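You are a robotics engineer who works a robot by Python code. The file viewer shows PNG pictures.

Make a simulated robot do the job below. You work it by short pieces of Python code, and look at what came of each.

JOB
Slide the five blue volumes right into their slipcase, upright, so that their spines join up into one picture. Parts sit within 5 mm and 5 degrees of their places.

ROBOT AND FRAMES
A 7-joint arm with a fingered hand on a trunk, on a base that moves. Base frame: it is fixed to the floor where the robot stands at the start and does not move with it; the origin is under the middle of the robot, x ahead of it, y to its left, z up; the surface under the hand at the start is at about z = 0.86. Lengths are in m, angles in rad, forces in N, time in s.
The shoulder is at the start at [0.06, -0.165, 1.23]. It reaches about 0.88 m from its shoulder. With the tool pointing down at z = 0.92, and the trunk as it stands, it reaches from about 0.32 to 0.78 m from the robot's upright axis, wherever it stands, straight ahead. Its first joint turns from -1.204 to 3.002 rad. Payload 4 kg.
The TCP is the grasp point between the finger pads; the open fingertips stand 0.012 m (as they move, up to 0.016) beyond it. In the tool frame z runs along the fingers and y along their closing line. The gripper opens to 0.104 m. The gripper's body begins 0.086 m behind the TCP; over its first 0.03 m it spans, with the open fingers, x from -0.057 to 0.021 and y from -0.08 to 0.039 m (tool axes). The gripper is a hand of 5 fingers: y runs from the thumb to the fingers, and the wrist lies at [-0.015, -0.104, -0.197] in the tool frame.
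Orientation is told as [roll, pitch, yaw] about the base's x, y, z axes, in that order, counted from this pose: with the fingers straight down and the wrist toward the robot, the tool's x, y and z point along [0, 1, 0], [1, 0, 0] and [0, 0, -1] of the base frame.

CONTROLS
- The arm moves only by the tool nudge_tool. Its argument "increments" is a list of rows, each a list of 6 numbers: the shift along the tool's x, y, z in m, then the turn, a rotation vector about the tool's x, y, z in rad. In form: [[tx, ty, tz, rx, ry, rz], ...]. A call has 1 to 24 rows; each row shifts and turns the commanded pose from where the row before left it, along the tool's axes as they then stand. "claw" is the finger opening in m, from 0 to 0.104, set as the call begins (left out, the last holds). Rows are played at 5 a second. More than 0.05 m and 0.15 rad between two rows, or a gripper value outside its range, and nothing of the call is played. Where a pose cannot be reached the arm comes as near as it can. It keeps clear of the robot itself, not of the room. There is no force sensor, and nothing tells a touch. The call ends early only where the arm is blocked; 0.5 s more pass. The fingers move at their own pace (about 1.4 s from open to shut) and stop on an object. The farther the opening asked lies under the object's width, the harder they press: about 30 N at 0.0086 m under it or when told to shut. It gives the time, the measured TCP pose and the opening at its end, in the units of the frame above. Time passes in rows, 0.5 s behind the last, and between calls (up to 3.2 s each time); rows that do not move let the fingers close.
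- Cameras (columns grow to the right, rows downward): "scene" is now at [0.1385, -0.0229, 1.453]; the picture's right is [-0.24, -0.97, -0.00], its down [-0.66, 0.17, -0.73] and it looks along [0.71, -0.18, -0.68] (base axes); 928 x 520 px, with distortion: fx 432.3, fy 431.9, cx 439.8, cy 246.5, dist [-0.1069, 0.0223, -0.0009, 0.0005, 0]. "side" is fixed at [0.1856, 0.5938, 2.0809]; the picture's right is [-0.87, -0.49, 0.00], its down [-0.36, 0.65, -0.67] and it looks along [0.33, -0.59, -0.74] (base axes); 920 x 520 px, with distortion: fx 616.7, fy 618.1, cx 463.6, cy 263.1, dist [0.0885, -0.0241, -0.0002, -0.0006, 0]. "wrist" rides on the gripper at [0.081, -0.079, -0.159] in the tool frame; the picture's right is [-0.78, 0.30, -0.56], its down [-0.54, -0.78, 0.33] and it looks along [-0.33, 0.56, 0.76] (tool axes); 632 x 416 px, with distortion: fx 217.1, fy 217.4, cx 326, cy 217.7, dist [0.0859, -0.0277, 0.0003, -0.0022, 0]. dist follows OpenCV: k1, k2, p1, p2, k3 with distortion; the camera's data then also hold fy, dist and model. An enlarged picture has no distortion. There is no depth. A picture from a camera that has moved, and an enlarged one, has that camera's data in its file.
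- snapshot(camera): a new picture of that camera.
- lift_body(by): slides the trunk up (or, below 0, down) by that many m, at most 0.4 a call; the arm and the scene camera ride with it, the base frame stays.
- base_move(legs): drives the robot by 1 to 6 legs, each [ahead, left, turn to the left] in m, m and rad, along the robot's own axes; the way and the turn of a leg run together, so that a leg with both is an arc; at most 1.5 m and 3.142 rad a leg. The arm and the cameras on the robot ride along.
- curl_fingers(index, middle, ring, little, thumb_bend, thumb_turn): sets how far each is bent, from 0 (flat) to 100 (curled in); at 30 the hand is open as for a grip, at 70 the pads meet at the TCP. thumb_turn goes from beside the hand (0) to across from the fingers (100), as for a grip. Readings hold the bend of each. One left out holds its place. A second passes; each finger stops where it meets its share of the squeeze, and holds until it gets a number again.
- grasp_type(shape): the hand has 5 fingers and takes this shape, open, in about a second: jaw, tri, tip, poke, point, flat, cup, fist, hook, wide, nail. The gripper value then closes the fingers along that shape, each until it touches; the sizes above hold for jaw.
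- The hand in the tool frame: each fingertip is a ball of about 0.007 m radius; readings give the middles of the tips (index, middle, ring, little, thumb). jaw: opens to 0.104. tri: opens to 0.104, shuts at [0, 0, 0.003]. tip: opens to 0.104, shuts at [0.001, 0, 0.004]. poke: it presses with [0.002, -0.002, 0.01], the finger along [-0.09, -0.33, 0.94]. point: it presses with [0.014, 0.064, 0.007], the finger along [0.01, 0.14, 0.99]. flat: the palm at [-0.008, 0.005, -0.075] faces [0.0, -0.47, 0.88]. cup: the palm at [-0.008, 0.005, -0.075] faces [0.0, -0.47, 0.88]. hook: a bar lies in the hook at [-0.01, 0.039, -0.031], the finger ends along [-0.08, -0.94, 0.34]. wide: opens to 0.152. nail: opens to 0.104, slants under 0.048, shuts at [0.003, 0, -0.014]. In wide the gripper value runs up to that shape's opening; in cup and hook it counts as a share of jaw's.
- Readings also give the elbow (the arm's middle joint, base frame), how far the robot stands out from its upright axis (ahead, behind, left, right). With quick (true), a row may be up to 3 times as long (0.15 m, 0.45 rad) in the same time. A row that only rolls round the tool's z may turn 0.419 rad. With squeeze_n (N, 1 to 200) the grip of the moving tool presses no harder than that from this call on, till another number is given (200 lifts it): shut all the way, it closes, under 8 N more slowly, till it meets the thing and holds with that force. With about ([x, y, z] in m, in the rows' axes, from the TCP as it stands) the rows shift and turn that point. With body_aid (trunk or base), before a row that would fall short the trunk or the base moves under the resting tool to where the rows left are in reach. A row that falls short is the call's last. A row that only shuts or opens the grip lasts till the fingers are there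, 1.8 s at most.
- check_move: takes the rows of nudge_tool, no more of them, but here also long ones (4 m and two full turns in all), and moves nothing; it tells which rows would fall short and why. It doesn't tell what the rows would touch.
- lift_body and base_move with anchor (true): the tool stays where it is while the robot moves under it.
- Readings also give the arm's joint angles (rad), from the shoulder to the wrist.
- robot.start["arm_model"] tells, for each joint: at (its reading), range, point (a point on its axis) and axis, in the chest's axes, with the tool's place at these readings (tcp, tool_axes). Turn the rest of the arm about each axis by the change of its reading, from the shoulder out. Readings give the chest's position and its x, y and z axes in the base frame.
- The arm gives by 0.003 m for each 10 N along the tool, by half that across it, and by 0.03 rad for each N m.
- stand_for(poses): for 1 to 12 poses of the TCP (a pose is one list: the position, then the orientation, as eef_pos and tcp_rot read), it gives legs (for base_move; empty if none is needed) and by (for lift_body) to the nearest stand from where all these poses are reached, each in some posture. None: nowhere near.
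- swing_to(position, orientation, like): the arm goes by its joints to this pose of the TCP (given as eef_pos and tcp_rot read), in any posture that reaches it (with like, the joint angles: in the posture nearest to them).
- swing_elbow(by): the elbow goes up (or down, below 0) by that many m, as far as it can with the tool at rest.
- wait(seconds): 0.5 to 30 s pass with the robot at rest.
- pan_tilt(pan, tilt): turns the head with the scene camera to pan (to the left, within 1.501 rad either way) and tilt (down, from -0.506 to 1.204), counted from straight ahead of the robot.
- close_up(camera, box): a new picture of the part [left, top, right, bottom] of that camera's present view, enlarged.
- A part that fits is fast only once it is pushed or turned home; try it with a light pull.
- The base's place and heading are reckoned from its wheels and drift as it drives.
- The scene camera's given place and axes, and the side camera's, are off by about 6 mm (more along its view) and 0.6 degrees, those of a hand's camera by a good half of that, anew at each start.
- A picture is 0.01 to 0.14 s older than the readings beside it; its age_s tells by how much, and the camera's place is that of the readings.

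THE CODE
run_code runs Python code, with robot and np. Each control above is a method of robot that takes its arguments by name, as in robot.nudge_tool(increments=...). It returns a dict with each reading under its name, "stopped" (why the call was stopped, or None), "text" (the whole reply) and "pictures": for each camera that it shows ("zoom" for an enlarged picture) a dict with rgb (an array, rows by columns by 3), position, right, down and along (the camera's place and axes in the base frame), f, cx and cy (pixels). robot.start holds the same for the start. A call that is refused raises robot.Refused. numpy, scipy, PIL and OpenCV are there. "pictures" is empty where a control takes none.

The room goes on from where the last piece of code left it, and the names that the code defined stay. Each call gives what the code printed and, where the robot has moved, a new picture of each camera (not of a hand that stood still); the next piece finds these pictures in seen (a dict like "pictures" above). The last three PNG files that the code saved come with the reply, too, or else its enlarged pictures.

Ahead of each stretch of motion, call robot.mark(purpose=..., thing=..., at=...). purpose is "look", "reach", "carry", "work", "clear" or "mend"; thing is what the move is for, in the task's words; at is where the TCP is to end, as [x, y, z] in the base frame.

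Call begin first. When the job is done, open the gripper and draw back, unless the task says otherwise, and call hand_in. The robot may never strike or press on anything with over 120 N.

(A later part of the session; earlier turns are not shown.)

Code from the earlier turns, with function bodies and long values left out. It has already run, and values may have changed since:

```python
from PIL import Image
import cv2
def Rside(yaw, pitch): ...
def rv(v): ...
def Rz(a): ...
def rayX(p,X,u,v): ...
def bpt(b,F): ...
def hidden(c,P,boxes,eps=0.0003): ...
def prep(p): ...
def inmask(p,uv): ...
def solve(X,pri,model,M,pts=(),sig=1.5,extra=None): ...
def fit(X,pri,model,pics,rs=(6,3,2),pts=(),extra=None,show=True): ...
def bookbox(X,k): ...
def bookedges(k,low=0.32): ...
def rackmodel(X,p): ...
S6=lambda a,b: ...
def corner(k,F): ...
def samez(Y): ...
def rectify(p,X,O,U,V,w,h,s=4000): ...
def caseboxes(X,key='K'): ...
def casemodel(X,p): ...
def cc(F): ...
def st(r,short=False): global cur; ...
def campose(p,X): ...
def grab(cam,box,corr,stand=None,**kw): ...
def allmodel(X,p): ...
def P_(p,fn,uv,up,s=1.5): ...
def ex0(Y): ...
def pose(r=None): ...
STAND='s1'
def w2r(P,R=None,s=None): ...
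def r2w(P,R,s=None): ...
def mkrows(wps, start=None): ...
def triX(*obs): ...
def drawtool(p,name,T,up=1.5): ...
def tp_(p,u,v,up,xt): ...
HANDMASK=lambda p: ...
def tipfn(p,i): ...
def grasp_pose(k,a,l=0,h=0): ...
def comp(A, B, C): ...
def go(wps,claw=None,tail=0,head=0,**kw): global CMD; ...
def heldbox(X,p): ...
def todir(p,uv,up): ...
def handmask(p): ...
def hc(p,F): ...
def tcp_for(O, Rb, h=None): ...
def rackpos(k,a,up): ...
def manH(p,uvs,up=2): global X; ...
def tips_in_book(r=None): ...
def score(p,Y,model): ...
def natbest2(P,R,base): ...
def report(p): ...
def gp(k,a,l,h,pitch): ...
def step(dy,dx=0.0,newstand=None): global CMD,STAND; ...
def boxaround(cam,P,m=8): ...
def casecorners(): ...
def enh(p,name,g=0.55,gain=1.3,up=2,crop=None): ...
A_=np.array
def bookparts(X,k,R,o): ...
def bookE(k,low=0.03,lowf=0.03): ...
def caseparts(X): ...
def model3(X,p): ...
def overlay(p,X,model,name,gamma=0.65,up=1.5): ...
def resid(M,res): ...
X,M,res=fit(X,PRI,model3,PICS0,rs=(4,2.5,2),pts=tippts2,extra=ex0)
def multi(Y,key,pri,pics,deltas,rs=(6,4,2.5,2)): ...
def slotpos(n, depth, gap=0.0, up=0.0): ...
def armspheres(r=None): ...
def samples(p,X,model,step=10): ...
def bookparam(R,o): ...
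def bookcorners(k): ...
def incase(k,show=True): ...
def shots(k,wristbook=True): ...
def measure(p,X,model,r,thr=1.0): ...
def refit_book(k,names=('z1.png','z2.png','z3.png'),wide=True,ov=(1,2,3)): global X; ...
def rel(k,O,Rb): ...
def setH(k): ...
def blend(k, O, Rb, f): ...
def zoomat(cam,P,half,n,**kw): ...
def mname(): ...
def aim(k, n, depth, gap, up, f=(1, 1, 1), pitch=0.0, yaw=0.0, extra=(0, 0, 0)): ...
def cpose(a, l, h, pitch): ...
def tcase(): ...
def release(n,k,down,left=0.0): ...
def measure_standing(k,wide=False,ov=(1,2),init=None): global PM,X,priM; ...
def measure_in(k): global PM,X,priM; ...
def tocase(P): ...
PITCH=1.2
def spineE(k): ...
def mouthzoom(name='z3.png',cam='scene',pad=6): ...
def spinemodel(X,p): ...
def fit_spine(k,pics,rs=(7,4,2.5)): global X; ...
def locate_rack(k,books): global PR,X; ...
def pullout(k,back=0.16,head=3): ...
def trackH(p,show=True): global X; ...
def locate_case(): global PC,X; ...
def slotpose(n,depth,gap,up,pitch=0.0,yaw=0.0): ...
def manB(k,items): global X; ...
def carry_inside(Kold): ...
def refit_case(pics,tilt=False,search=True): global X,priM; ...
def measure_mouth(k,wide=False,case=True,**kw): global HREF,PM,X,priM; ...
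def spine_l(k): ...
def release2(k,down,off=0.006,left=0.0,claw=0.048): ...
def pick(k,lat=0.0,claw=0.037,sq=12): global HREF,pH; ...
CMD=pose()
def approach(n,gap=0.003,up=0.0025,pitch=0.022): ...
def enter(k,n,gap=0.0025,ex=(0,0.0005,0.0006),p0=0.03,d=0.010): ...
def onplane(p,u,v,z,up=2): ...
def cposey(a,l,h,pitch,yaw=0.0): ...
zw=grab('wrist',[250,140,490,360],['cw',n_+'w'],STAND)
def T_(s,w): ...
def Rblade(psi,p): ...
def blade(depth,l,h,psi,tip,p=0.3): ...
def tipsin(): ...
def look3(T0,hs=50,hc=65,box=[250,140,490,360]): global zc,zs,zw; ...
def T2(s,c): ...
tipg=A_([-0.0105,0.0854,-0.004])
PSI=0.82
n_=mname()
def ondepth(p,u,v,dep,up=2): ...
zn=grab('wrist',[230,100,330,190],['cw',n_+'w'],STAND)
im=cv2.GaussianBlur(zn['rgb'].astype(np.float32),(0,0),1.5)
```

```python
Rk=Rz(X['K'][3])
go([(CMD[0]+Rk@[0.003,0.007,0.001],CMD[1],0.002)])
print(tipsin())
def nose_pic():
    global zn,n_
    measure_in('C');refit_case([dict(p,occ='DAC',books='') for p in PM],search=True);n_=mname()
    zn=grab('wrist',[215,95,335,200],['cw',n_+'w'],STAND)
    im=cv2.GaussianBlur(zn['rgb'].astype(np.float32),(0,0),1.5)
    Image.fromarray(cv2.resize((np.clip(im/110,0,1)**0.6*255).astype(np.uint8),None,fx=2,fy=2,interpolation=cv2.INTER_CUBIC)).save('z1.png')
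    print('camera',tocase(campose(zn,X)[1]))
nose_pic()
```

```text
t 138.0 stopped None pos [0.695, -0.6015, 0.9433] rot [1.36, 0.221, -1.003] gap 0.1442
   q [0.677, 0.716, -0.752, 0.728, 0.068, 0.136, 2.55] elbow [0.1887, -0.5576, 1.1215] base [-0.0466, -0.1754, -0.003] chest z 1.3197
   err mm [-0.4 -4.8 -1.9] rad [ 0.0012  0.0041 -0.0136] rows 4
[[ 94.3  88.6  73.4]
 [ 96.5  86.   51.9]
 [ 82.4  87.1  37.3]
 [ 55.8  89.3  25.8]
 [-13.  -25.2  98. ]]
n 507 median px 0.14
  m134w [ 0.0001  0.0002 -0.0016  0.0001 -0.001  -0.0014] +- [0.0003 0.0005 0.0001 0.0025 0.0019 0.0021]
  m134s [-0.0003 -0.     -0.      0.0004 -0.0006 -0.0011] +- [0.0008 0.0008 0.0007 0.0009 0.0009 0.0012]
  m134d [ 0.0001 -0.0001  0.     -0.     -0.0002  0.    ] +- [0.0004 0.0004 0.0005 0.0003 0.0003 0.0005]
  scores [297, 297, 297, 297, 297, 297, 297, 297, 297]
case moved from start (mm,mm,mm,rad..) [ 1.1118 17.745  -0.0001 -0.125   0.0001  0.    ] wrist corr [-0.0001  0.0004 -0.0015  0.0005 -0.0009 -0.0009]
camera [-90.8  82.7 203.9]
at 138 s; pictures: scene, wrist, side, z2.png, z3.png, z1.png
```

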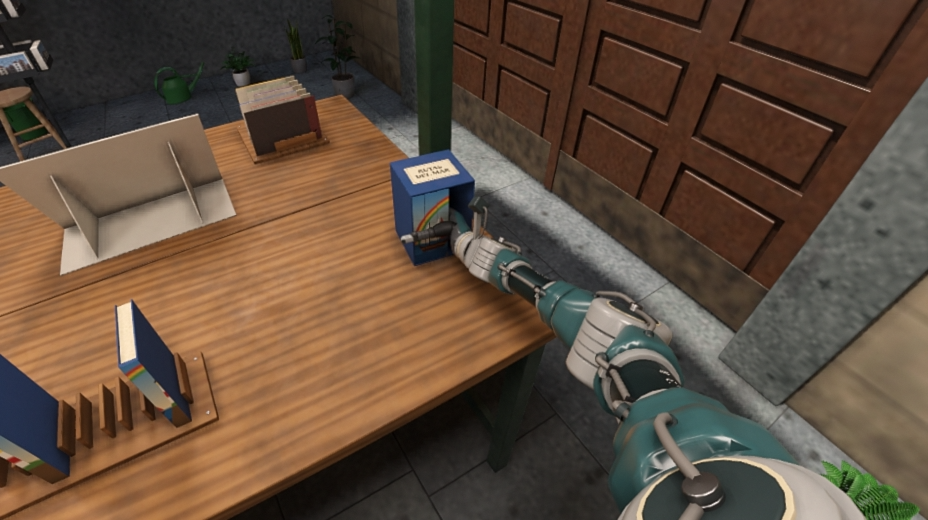

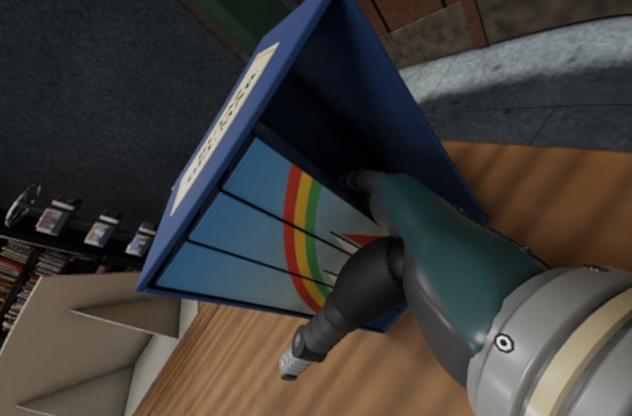

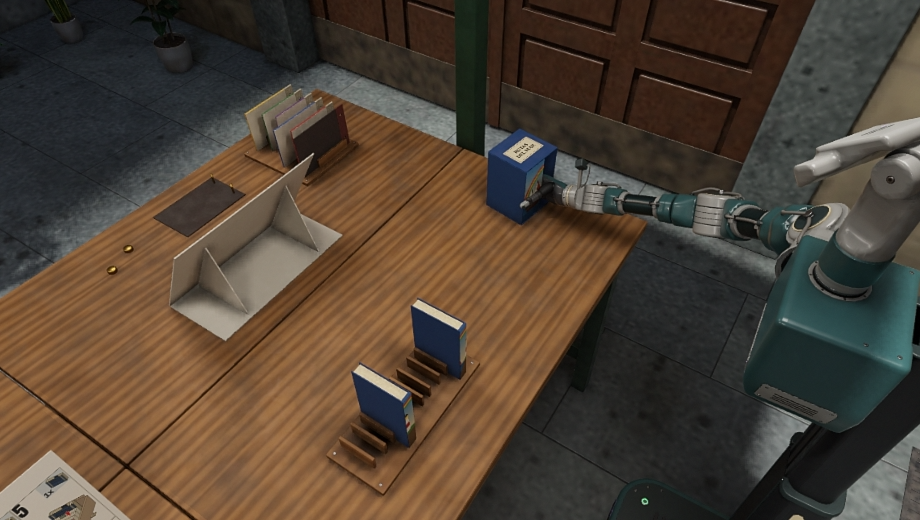

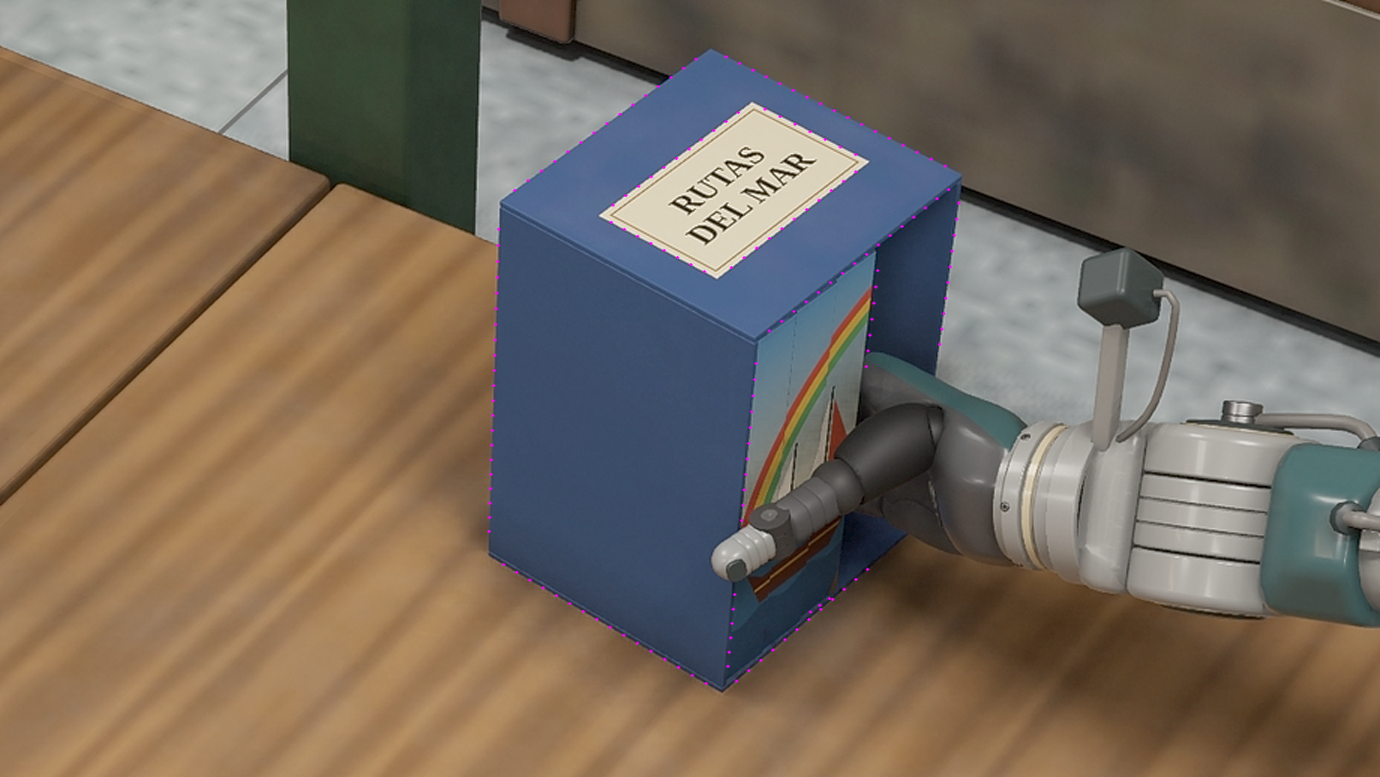

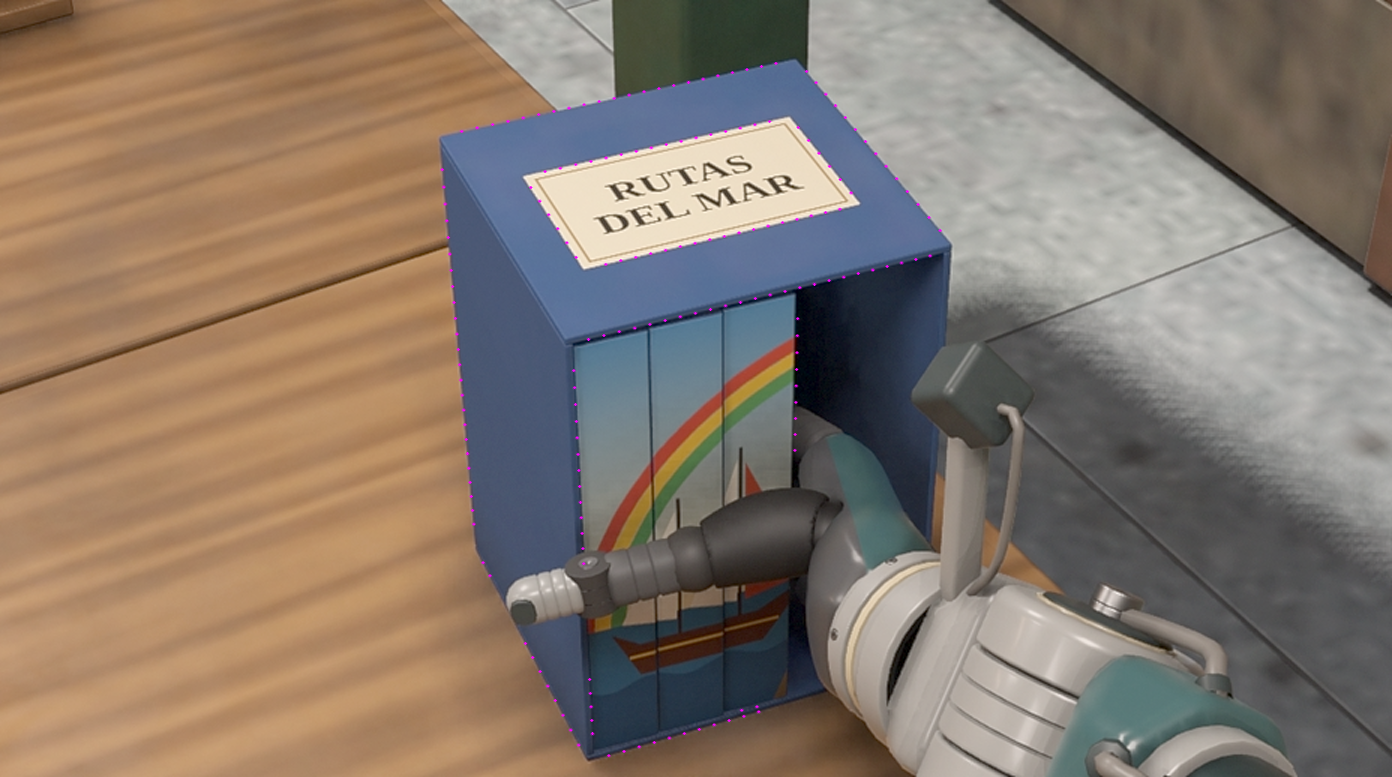

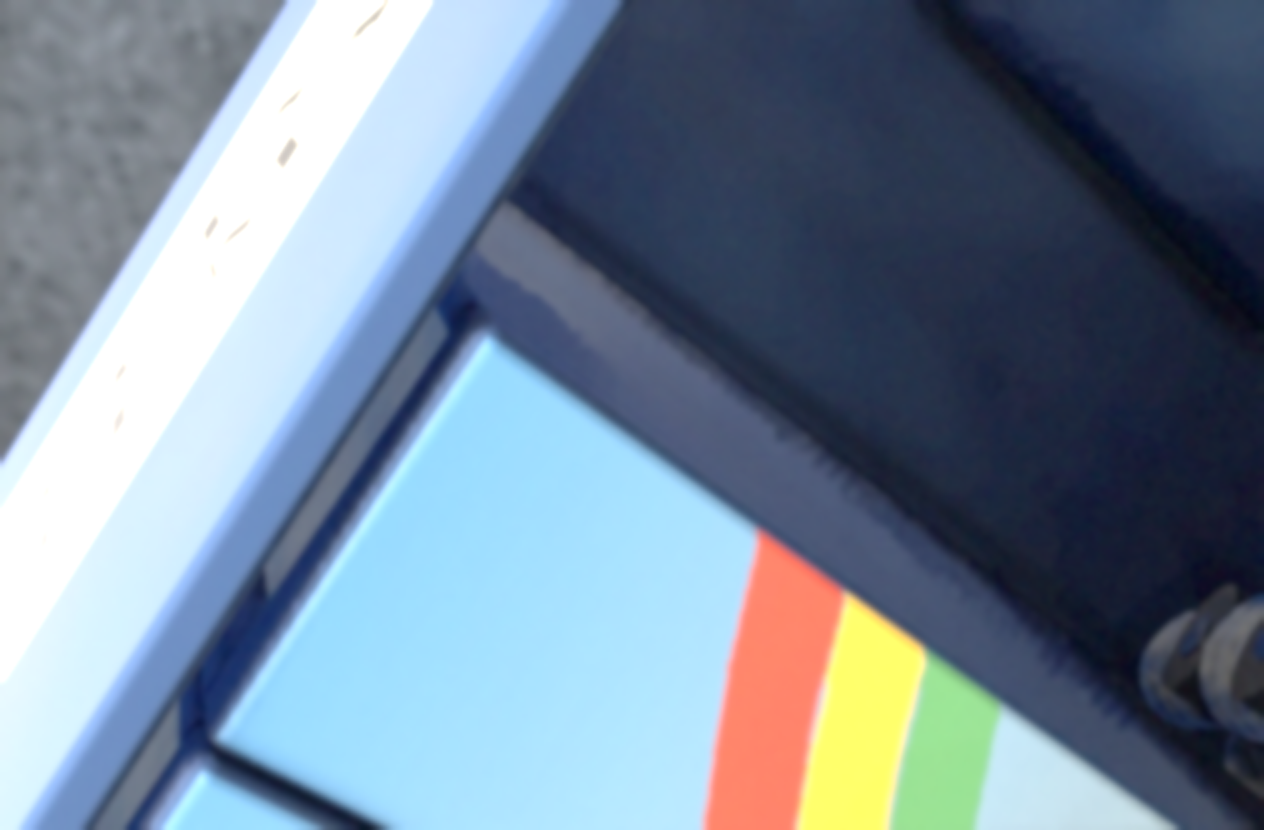

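```python
for u,v in [(510,203),(600,272),(780,412),(1000,590)]: print(ondepth(zn,u,v,0.1245))
print('spine',[ondepth(zn,u,v,0.0005) for u,v in [(492,338),(760,528),(1170,825)]])
print('back right corner',[ondepth(zn,u,v,0.1269) for u,v in [(930,10),(1250,335)]],cur['fingertips'])
```

```text
[124.5  83.2 162.3]
[124.5  83.2 150.4]
[124.5  83.2 123.9]
[124.5  82.4  84.4]
spine [array([  0.5,  77.3, 183.7]), array([  0.5,  77.4, 167.2]), array([  0.5,  77.2, 132.8])]
back right corner [array([126.9, 130.1, 135.7]), array([126.9, 130.2,  75.3])] [[0.0089, 0.0828, -0.0111], [-0.0109, 0.0872, -0.0034], [-0.0291, 0.0815, -0.0105], [-0.048, 0.0672, -0.0274], [-0.0003, -0.0752, -0.0052]]
at 138 s; pictures: none, as the robot has not moved
```

```python
Rk=Rz(X['K'][3])
go([(CMD[0]+Rk@[0.001,0.0055,0.0],CMD[1],0.002)])
print(tipsin());nose_pic()
```

```text
t 139.1 stopped None pos [0.6969, -0.5957, 0.9427] rot [1.359, 0.218, -1.002] gap 0.142
   q [0.675, 0.707, -0.744, 0.735, 0.066, 0.126, 2.539] elbow [0.1898, -0.5556, 1.1199] base [-0.0466, -0.1754, -0.003] chest z 1.3202
   err mm [-0.6 -4.2 -2.5] rad [-0.0018  0.0032 -0.0124] rows 3
[[ 94.8  81.1  72.9]
 [ 95.8  81.5  50.1]
 [ 83.8  81.4  35.8]
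 [ 56.4  84.4  25.3]
 [-12.3 -31.1  97.2]]
n 510 median px 0.17
  m135w [ 0.0004  0.0007 -0.0003 -0.0006  0.0004 -0.0024] +- [0.0003 0.0004 0.0001 0.0025 0.0018 0.0021]
  m135s [-0.0003  0.      0.      0.0003 -0.001  -0.002 ] +- [0.0008 0.0008 0.0007 0.0008 0.0009 0.0012]
  m135d [ 0.0002 -0.0001  0.     -0.0001 -0.0003 -0.0001] +- [0.0004 0.0004 0.0005 0.0003 0.0003 0.0005]
  scores [336, 336, 336, 336, 336, 336, 336, 336, 336]
case moved from start (mm,mm,mm,rad..) [ 1.2973 18.0602 -0.0001 -0.1191  0.0001  0.    ] wrist corr [ 0.0001  0.001  -0.0001  0.0003  0.0007 -0.0015]
camera [-89.7  77.3 203.9]
at 139 s; pictures: scene, wrist, side, z2.png, z3.png, z1.png
```

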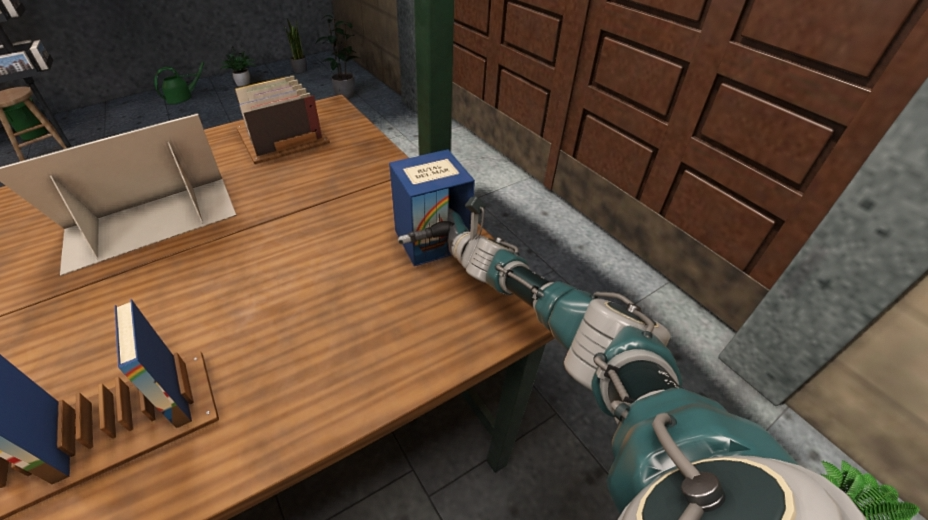

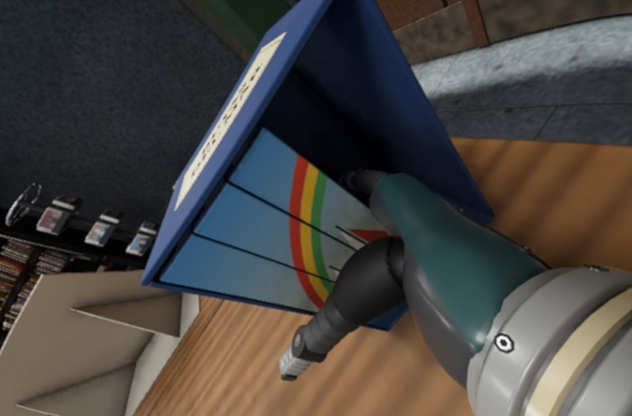

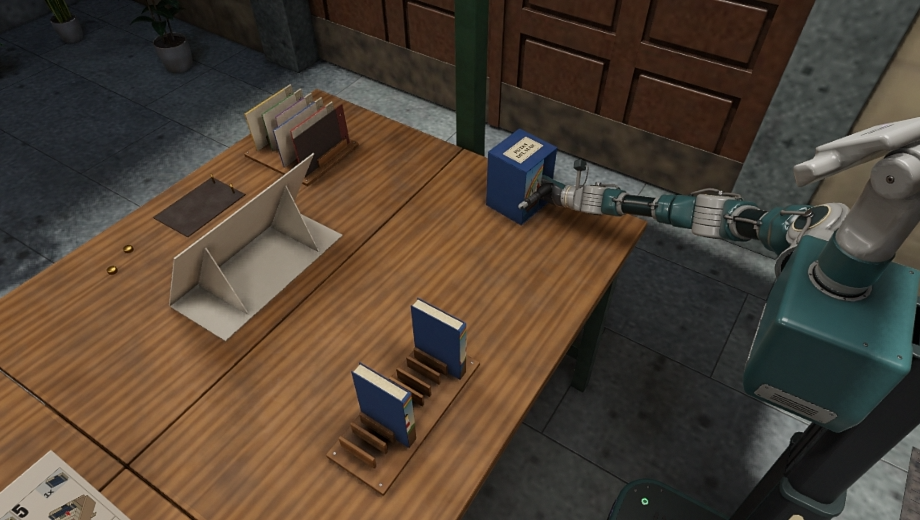

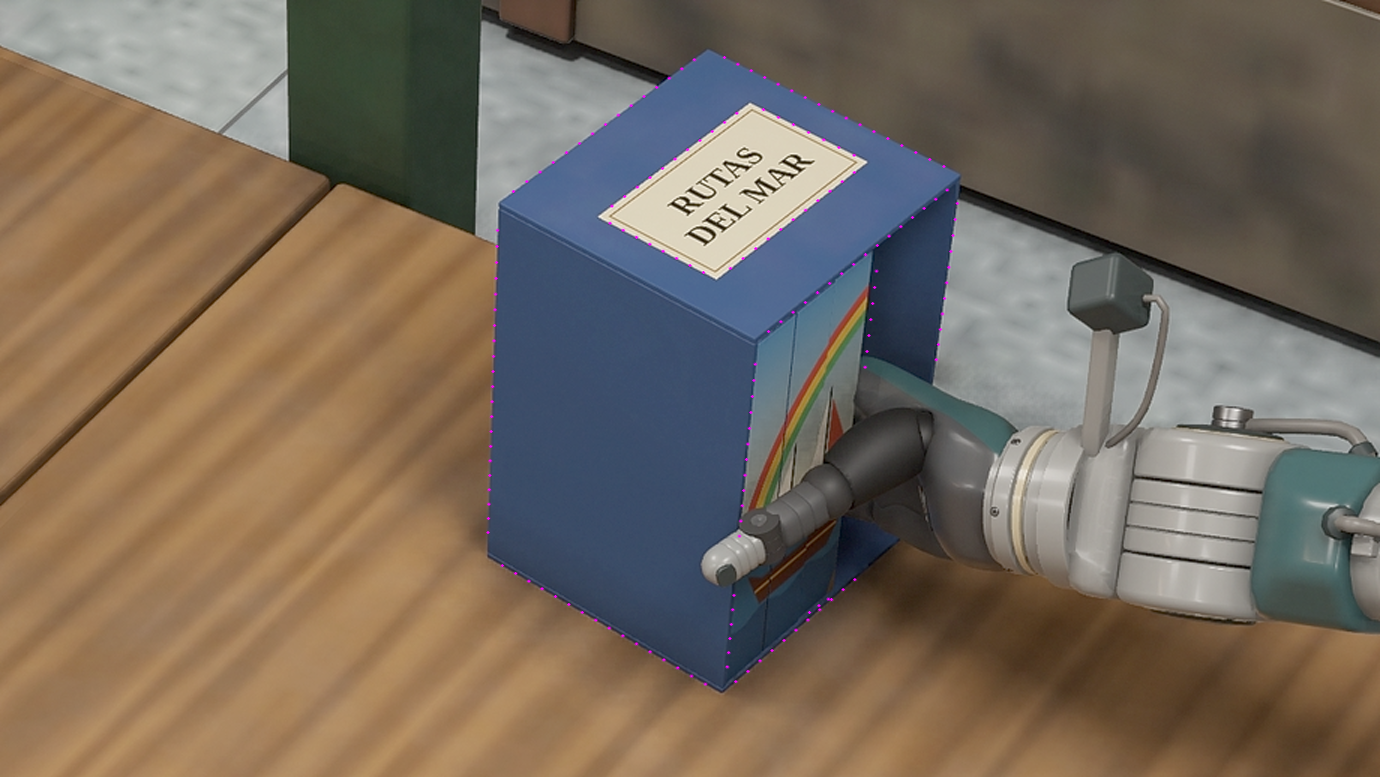

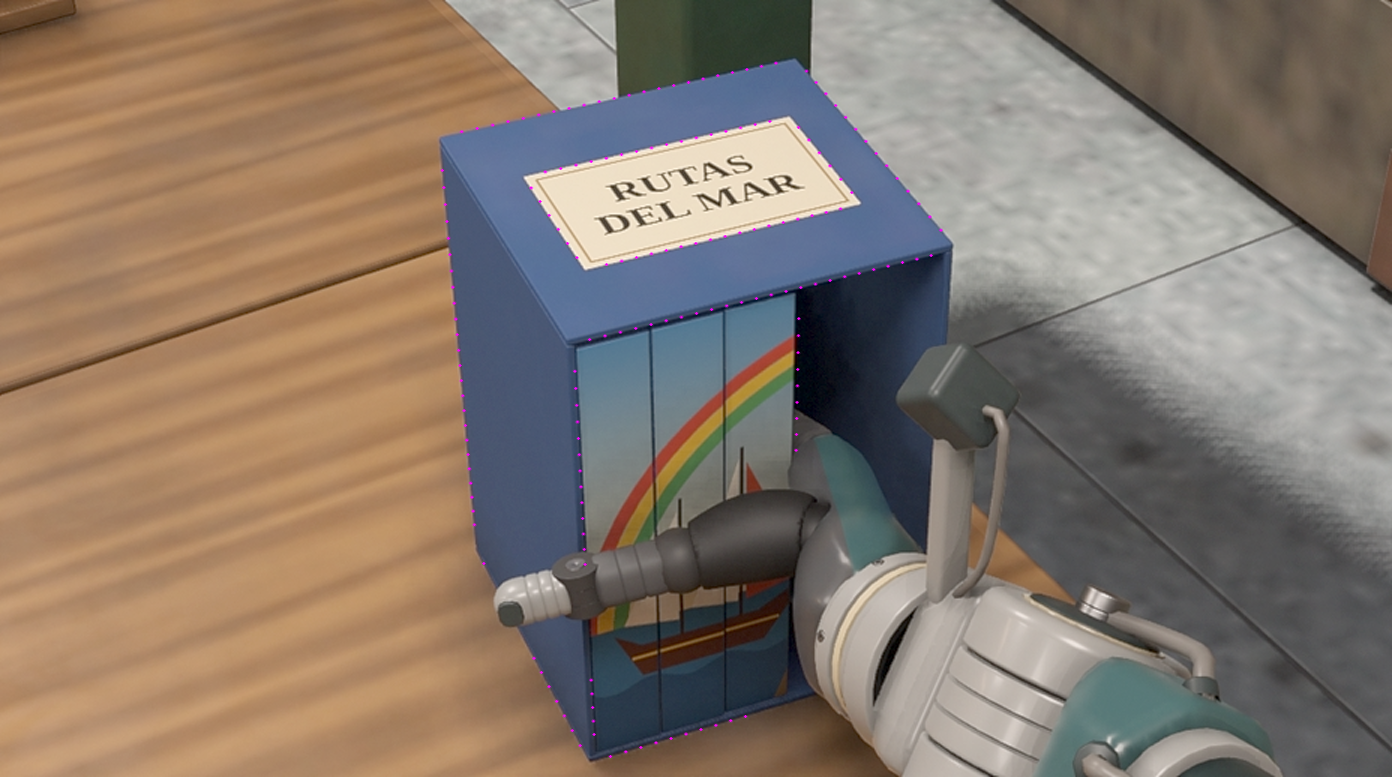

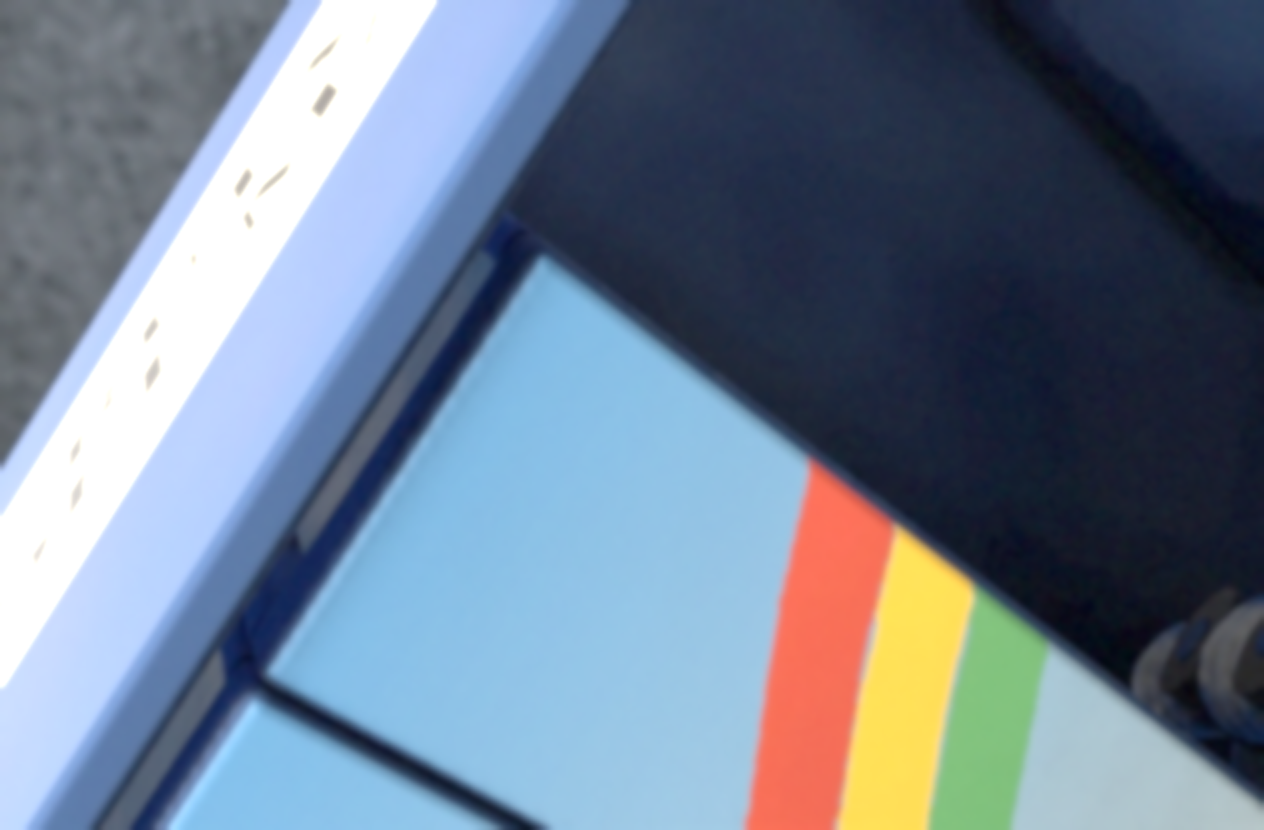

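```python
K=X['K'];Dd,W,Hh,t=X['cdim']
zr=zoomat('wrist',K[:3]+Rz(K[3])@[0,-W/2+t,0.15],30,n_)
Image.fromarray(cv2.resize(((zr['rgb']/255.)**0.5*255).astype(np.uint8),None,fx=2,fy=2,interpolation=cv2.INTER_CUBIC)).save('z1.png')
zl=zoomat('wrist',K[:3]+Rz(K[3])@[0,W/2-t-0.01,0.17],40,n_)
Image.fromarray(cv2.resize(((zl['rgb']/255.)**0.5*255).astype(np.uint8),None,fx=2,fy=2,interpolation=cv2.INTER_CUBIC)).save('z2.png')
by=cur['robot x, y, heading'][1]
Pt=A_([0.575,by-0.315,1.098])
wpA=[(*blade(0.090,0.088,0.054,PSI,tipg),0.012),(*blade(0.03,0.100,0.056,PSI-0.06,tipg),0.032),(*blade(-0.018,0.106,0.060,0.6,tipg),0.03)]
wpB=[(*cposey(-0.06,0.035,0.095,0.42,0.35),0.04),(*cposey(-0.075,0.0,0.15,0.8,0.18),0.045),(Pt+[-0.004,-0.02,-0.014],Rside(-0.06,PITCH-0.06),0.045),(Pt,Rside(-0.06,PITCH),0.03)]
rows=mkrows(wpA+wpB,CMD);print(len(rows),robot.check_move(increments=rows[:24])['text'][:200])
```

```text
20 every row is in reach
fingertips at the last pose, as now bent (base frame): [[0.574, -0.572, 1.11], [0.557, -0.577, 1.098], [0.539, -0.57, 1.096], [0.516, -0.555, 1.106], [0.578, -0.415, 1.102]]
at 139 s; pictures: scene, wrist, side, z1.png, z2.png
```

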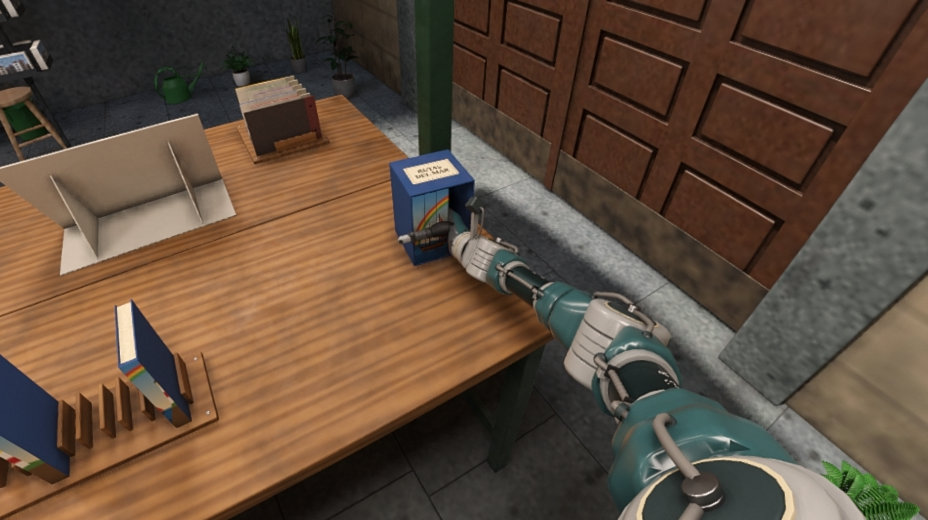

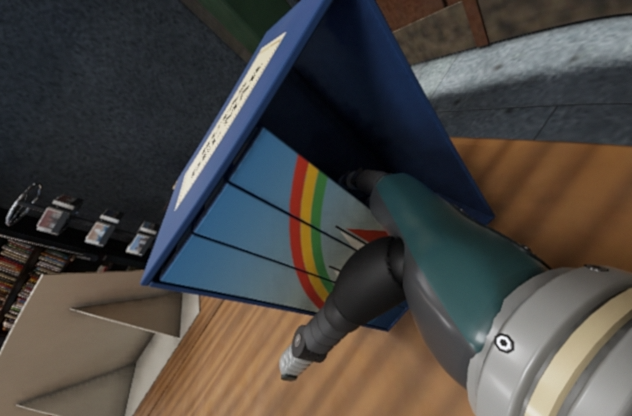

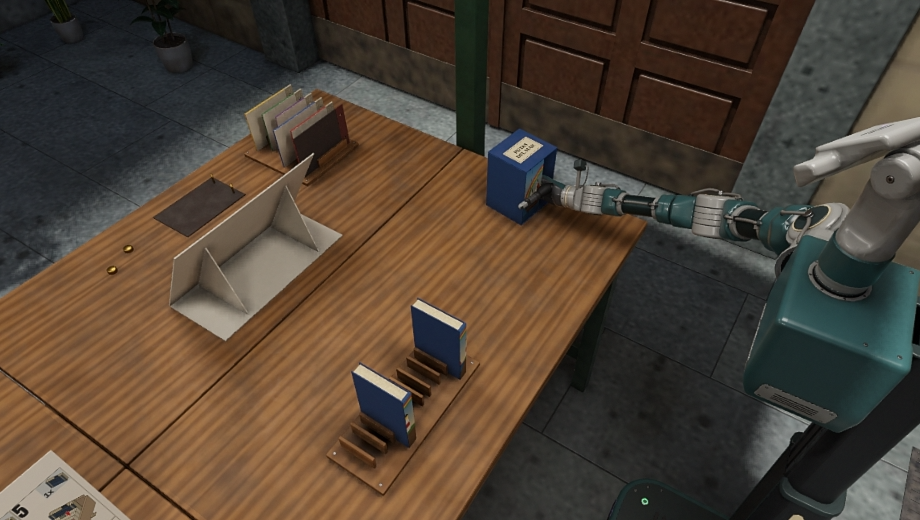

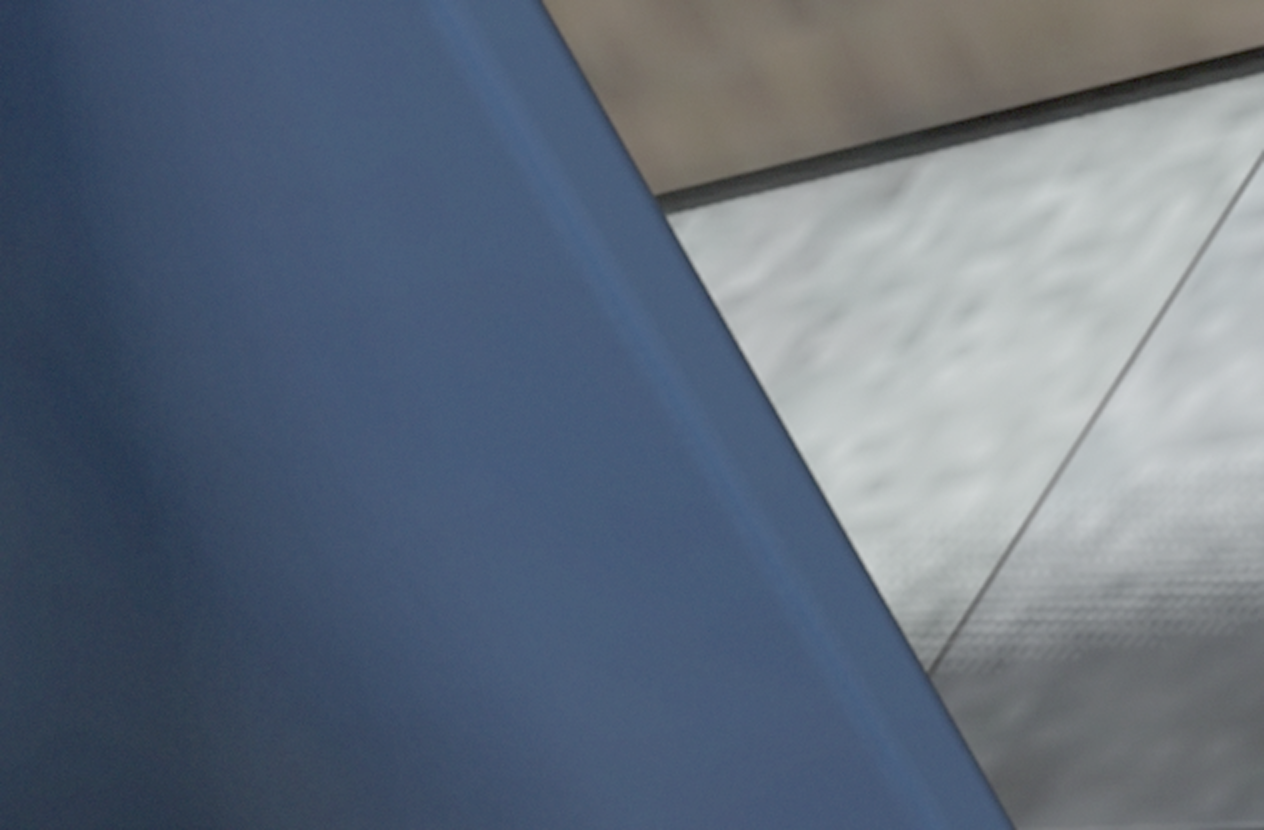

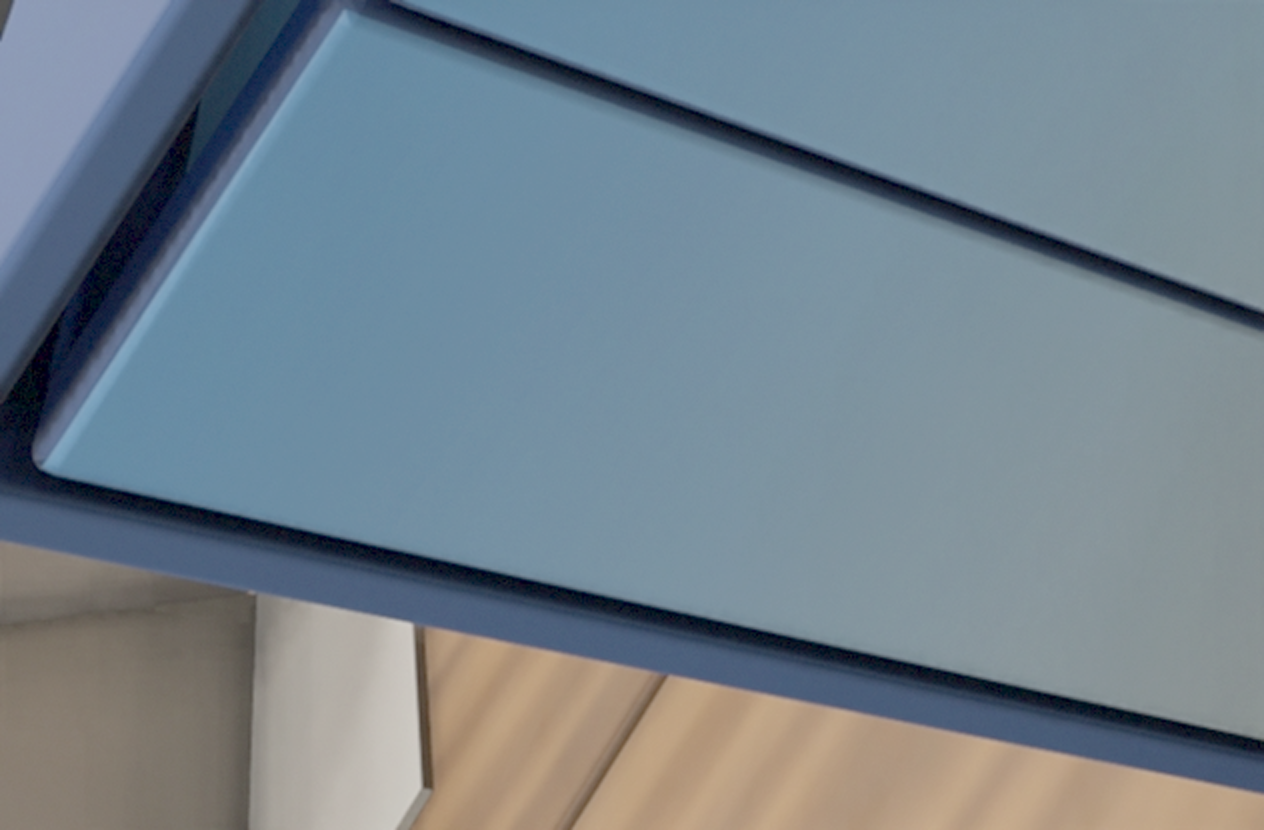

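```python
print('right wall inner(hl)/outer',[ondepth(zr,u,v,0.0).tolist() for u,v in [(445,20),(555,20*0+20),(693,430),(793,430),(905,780),(985,780)]])
print('left wall outer/inner/book',[ondepth(zl,u,v,0.0).tolist() for u,v in [(600,662),(600,615),(600,595)]])
print('seams',[ondepth(zl,u,v,0.001).tolist() for u,v in [(700,118)]],[ondepth(zn,u,v,0.0015).tolist() for u,v in [(400,760),(815,455),(1050,640)]])
robot.mark(purpose='clear',thing='blue volumes in the slipcase',at=list(Pt))
go(wpA)
print(tipsin())
```

```text
right wall inner(hl)/outer [[-0.0, 131.4, 158.4], [0.0, 134.1, 155.6], [0.0, 131.5, 143.2], [0.0, 134.2, 140.1], [0.0, 131.6, 127.4], [0.0, 134.0, 124.5]]
left wall outer/inner/book [[-0.0, -2.7, 158.3], [-0.0, -0.0, 159.8], [0.0, 1.1, 160.4]]
seams [[1.0, 25.9, 169.3]] [[1.5, 51.8, 176.1], [1.5, 77.4, 167.2], [1.5, 77.2, 148.7]]
t 141.5 stopped None pos [0.5959, -0.59, 0.9447] rot [1.32, 0.176, -1.203] gap 0.1424
   q [0.113, 0.632, -0.103, 1.379, -0.162, -0.29, 2.407] elbow [0.0619, -0.5402, 1.0483] base [-0.0466, -0.1754, -0.003] chest z 1.3183
   err mm [ 0.8  0.2 -1.2] rad [ 0.0075  0.0038 -0.0061] rows 6
[[ -19.3  106.5   78.3]
 [ -17.4  106.5   57. ]
 [ -30.9  105.3   42.7]
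 [ -57.5  104.3   31.3]
 [-102.3  -24.8   96.3]]
at 142 s; pictures: scene, wrist, side
```

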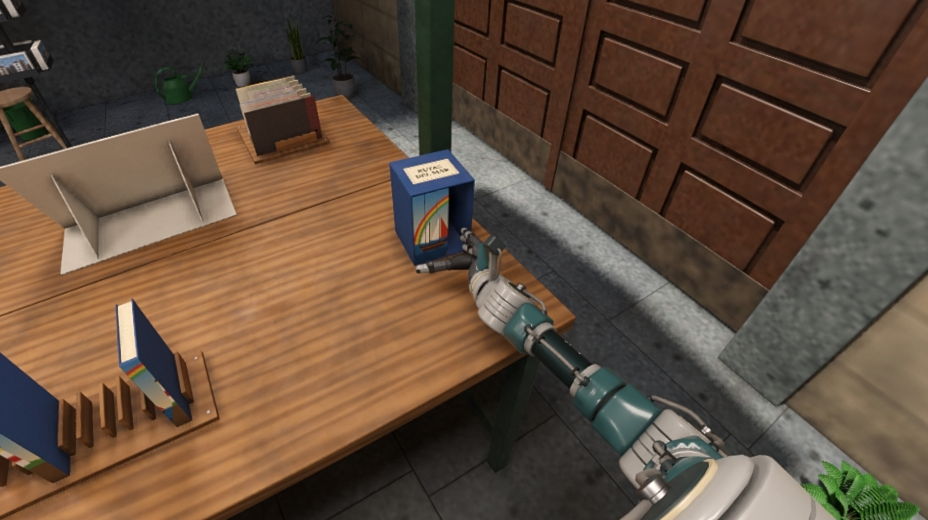

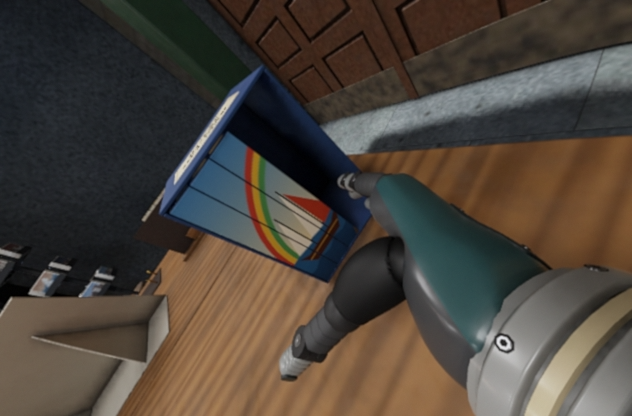

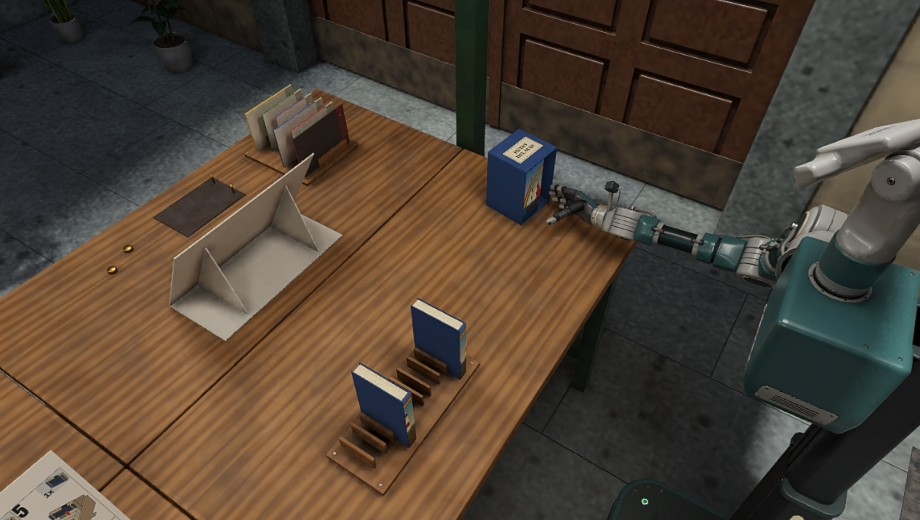

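```python
measure_in('C');refit_case([dict(p,occ='DAC',books='') for p in PM],search=False)
for n2,k in enumerate('DAC'): X[k]=bookparam(*slotpos(n2,X['dim'][0]+0.001,0,0)[::-1])
for p in PM: p['books']='C';p['occ']='DA'
fit_spine('C',PM)
wpB=[(*cposey(-0.065,0.035,0.095,0.42,0.35),0.04),(*cposey(-0.075,0.0,0.15,0.8,0.18),0.045),(Pt+[-0.004,-0.02,-0.014],Rside(-0.06,PITCH-0.06),0.045),(Pt,Rside(-0.06,PITCH),0.03)]
go(wpB,claw=0.038)
print(cur['fingertips'],cur['bend'])
```

```text
n 524 median px 0.15
  m136w [ 0.0004 -0.0002  0.001  -0.0006 -0.0004 -0.0017] +- [0.0005 0.0006 0.0003 0.0023 0.0019 0.0023]
  m136s [-0.0005  0.0002  0.      0.0003 -0.0009 -0.002 ] +- [0.0008 0.0008 0.0006 0.0008 0.0008 0.0012]
  m136d [ 0.0001 -0.0001  0.     -0.0001 -0.0003 -0.    ] +- [0.0004 0.0004 0.0005 0.0003 0.0003 0.0005]
  scores [350]
case moved from start (mm,mm,mm,rad..) [ 1.5514 18.2455  0.     -0.1145  0.0001  0.    ] wrist corr [ 0.0002 -0.0002  0.0012  0.     -0.     -0.0012]
C recess mm 1.7 right face from left wall bot/top [77.3 77.7] [(21, np.float64(-0.01)), (25, np.float64(-0.05))]
t 145.5 stopped None pos [0.5763, -0.4889, 1.097] rot [0.373, 0.005, -1.633] gap 0.0386
   q [0.728, 0.309, -0.227, 1.621, -0.323, -2.004, 1.597] elbow [0.2435, -0.442, 1.0894] base [-0.0466, -0.1754, -0.003] chest z 1.3212
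   err mm [ 1.3  1.5 -1. ] rad [ 0.0049 -0.0025 -0.0022] rows 14
[[0.0062, 0.0263, 0.0043], [-0.0109, 0.0266, 0.0048], [-0.028, 0.0272, 0.0006], [-0.043, 0.0294, -0.0125], [0.0, -0.0273, 0.0035]] [55.0, 56.0, 55.0, 55.0, 56.0, 100.0]
at 146 s; pictures: scene, wrist, side, z1.png, z2.png, z3.png
```

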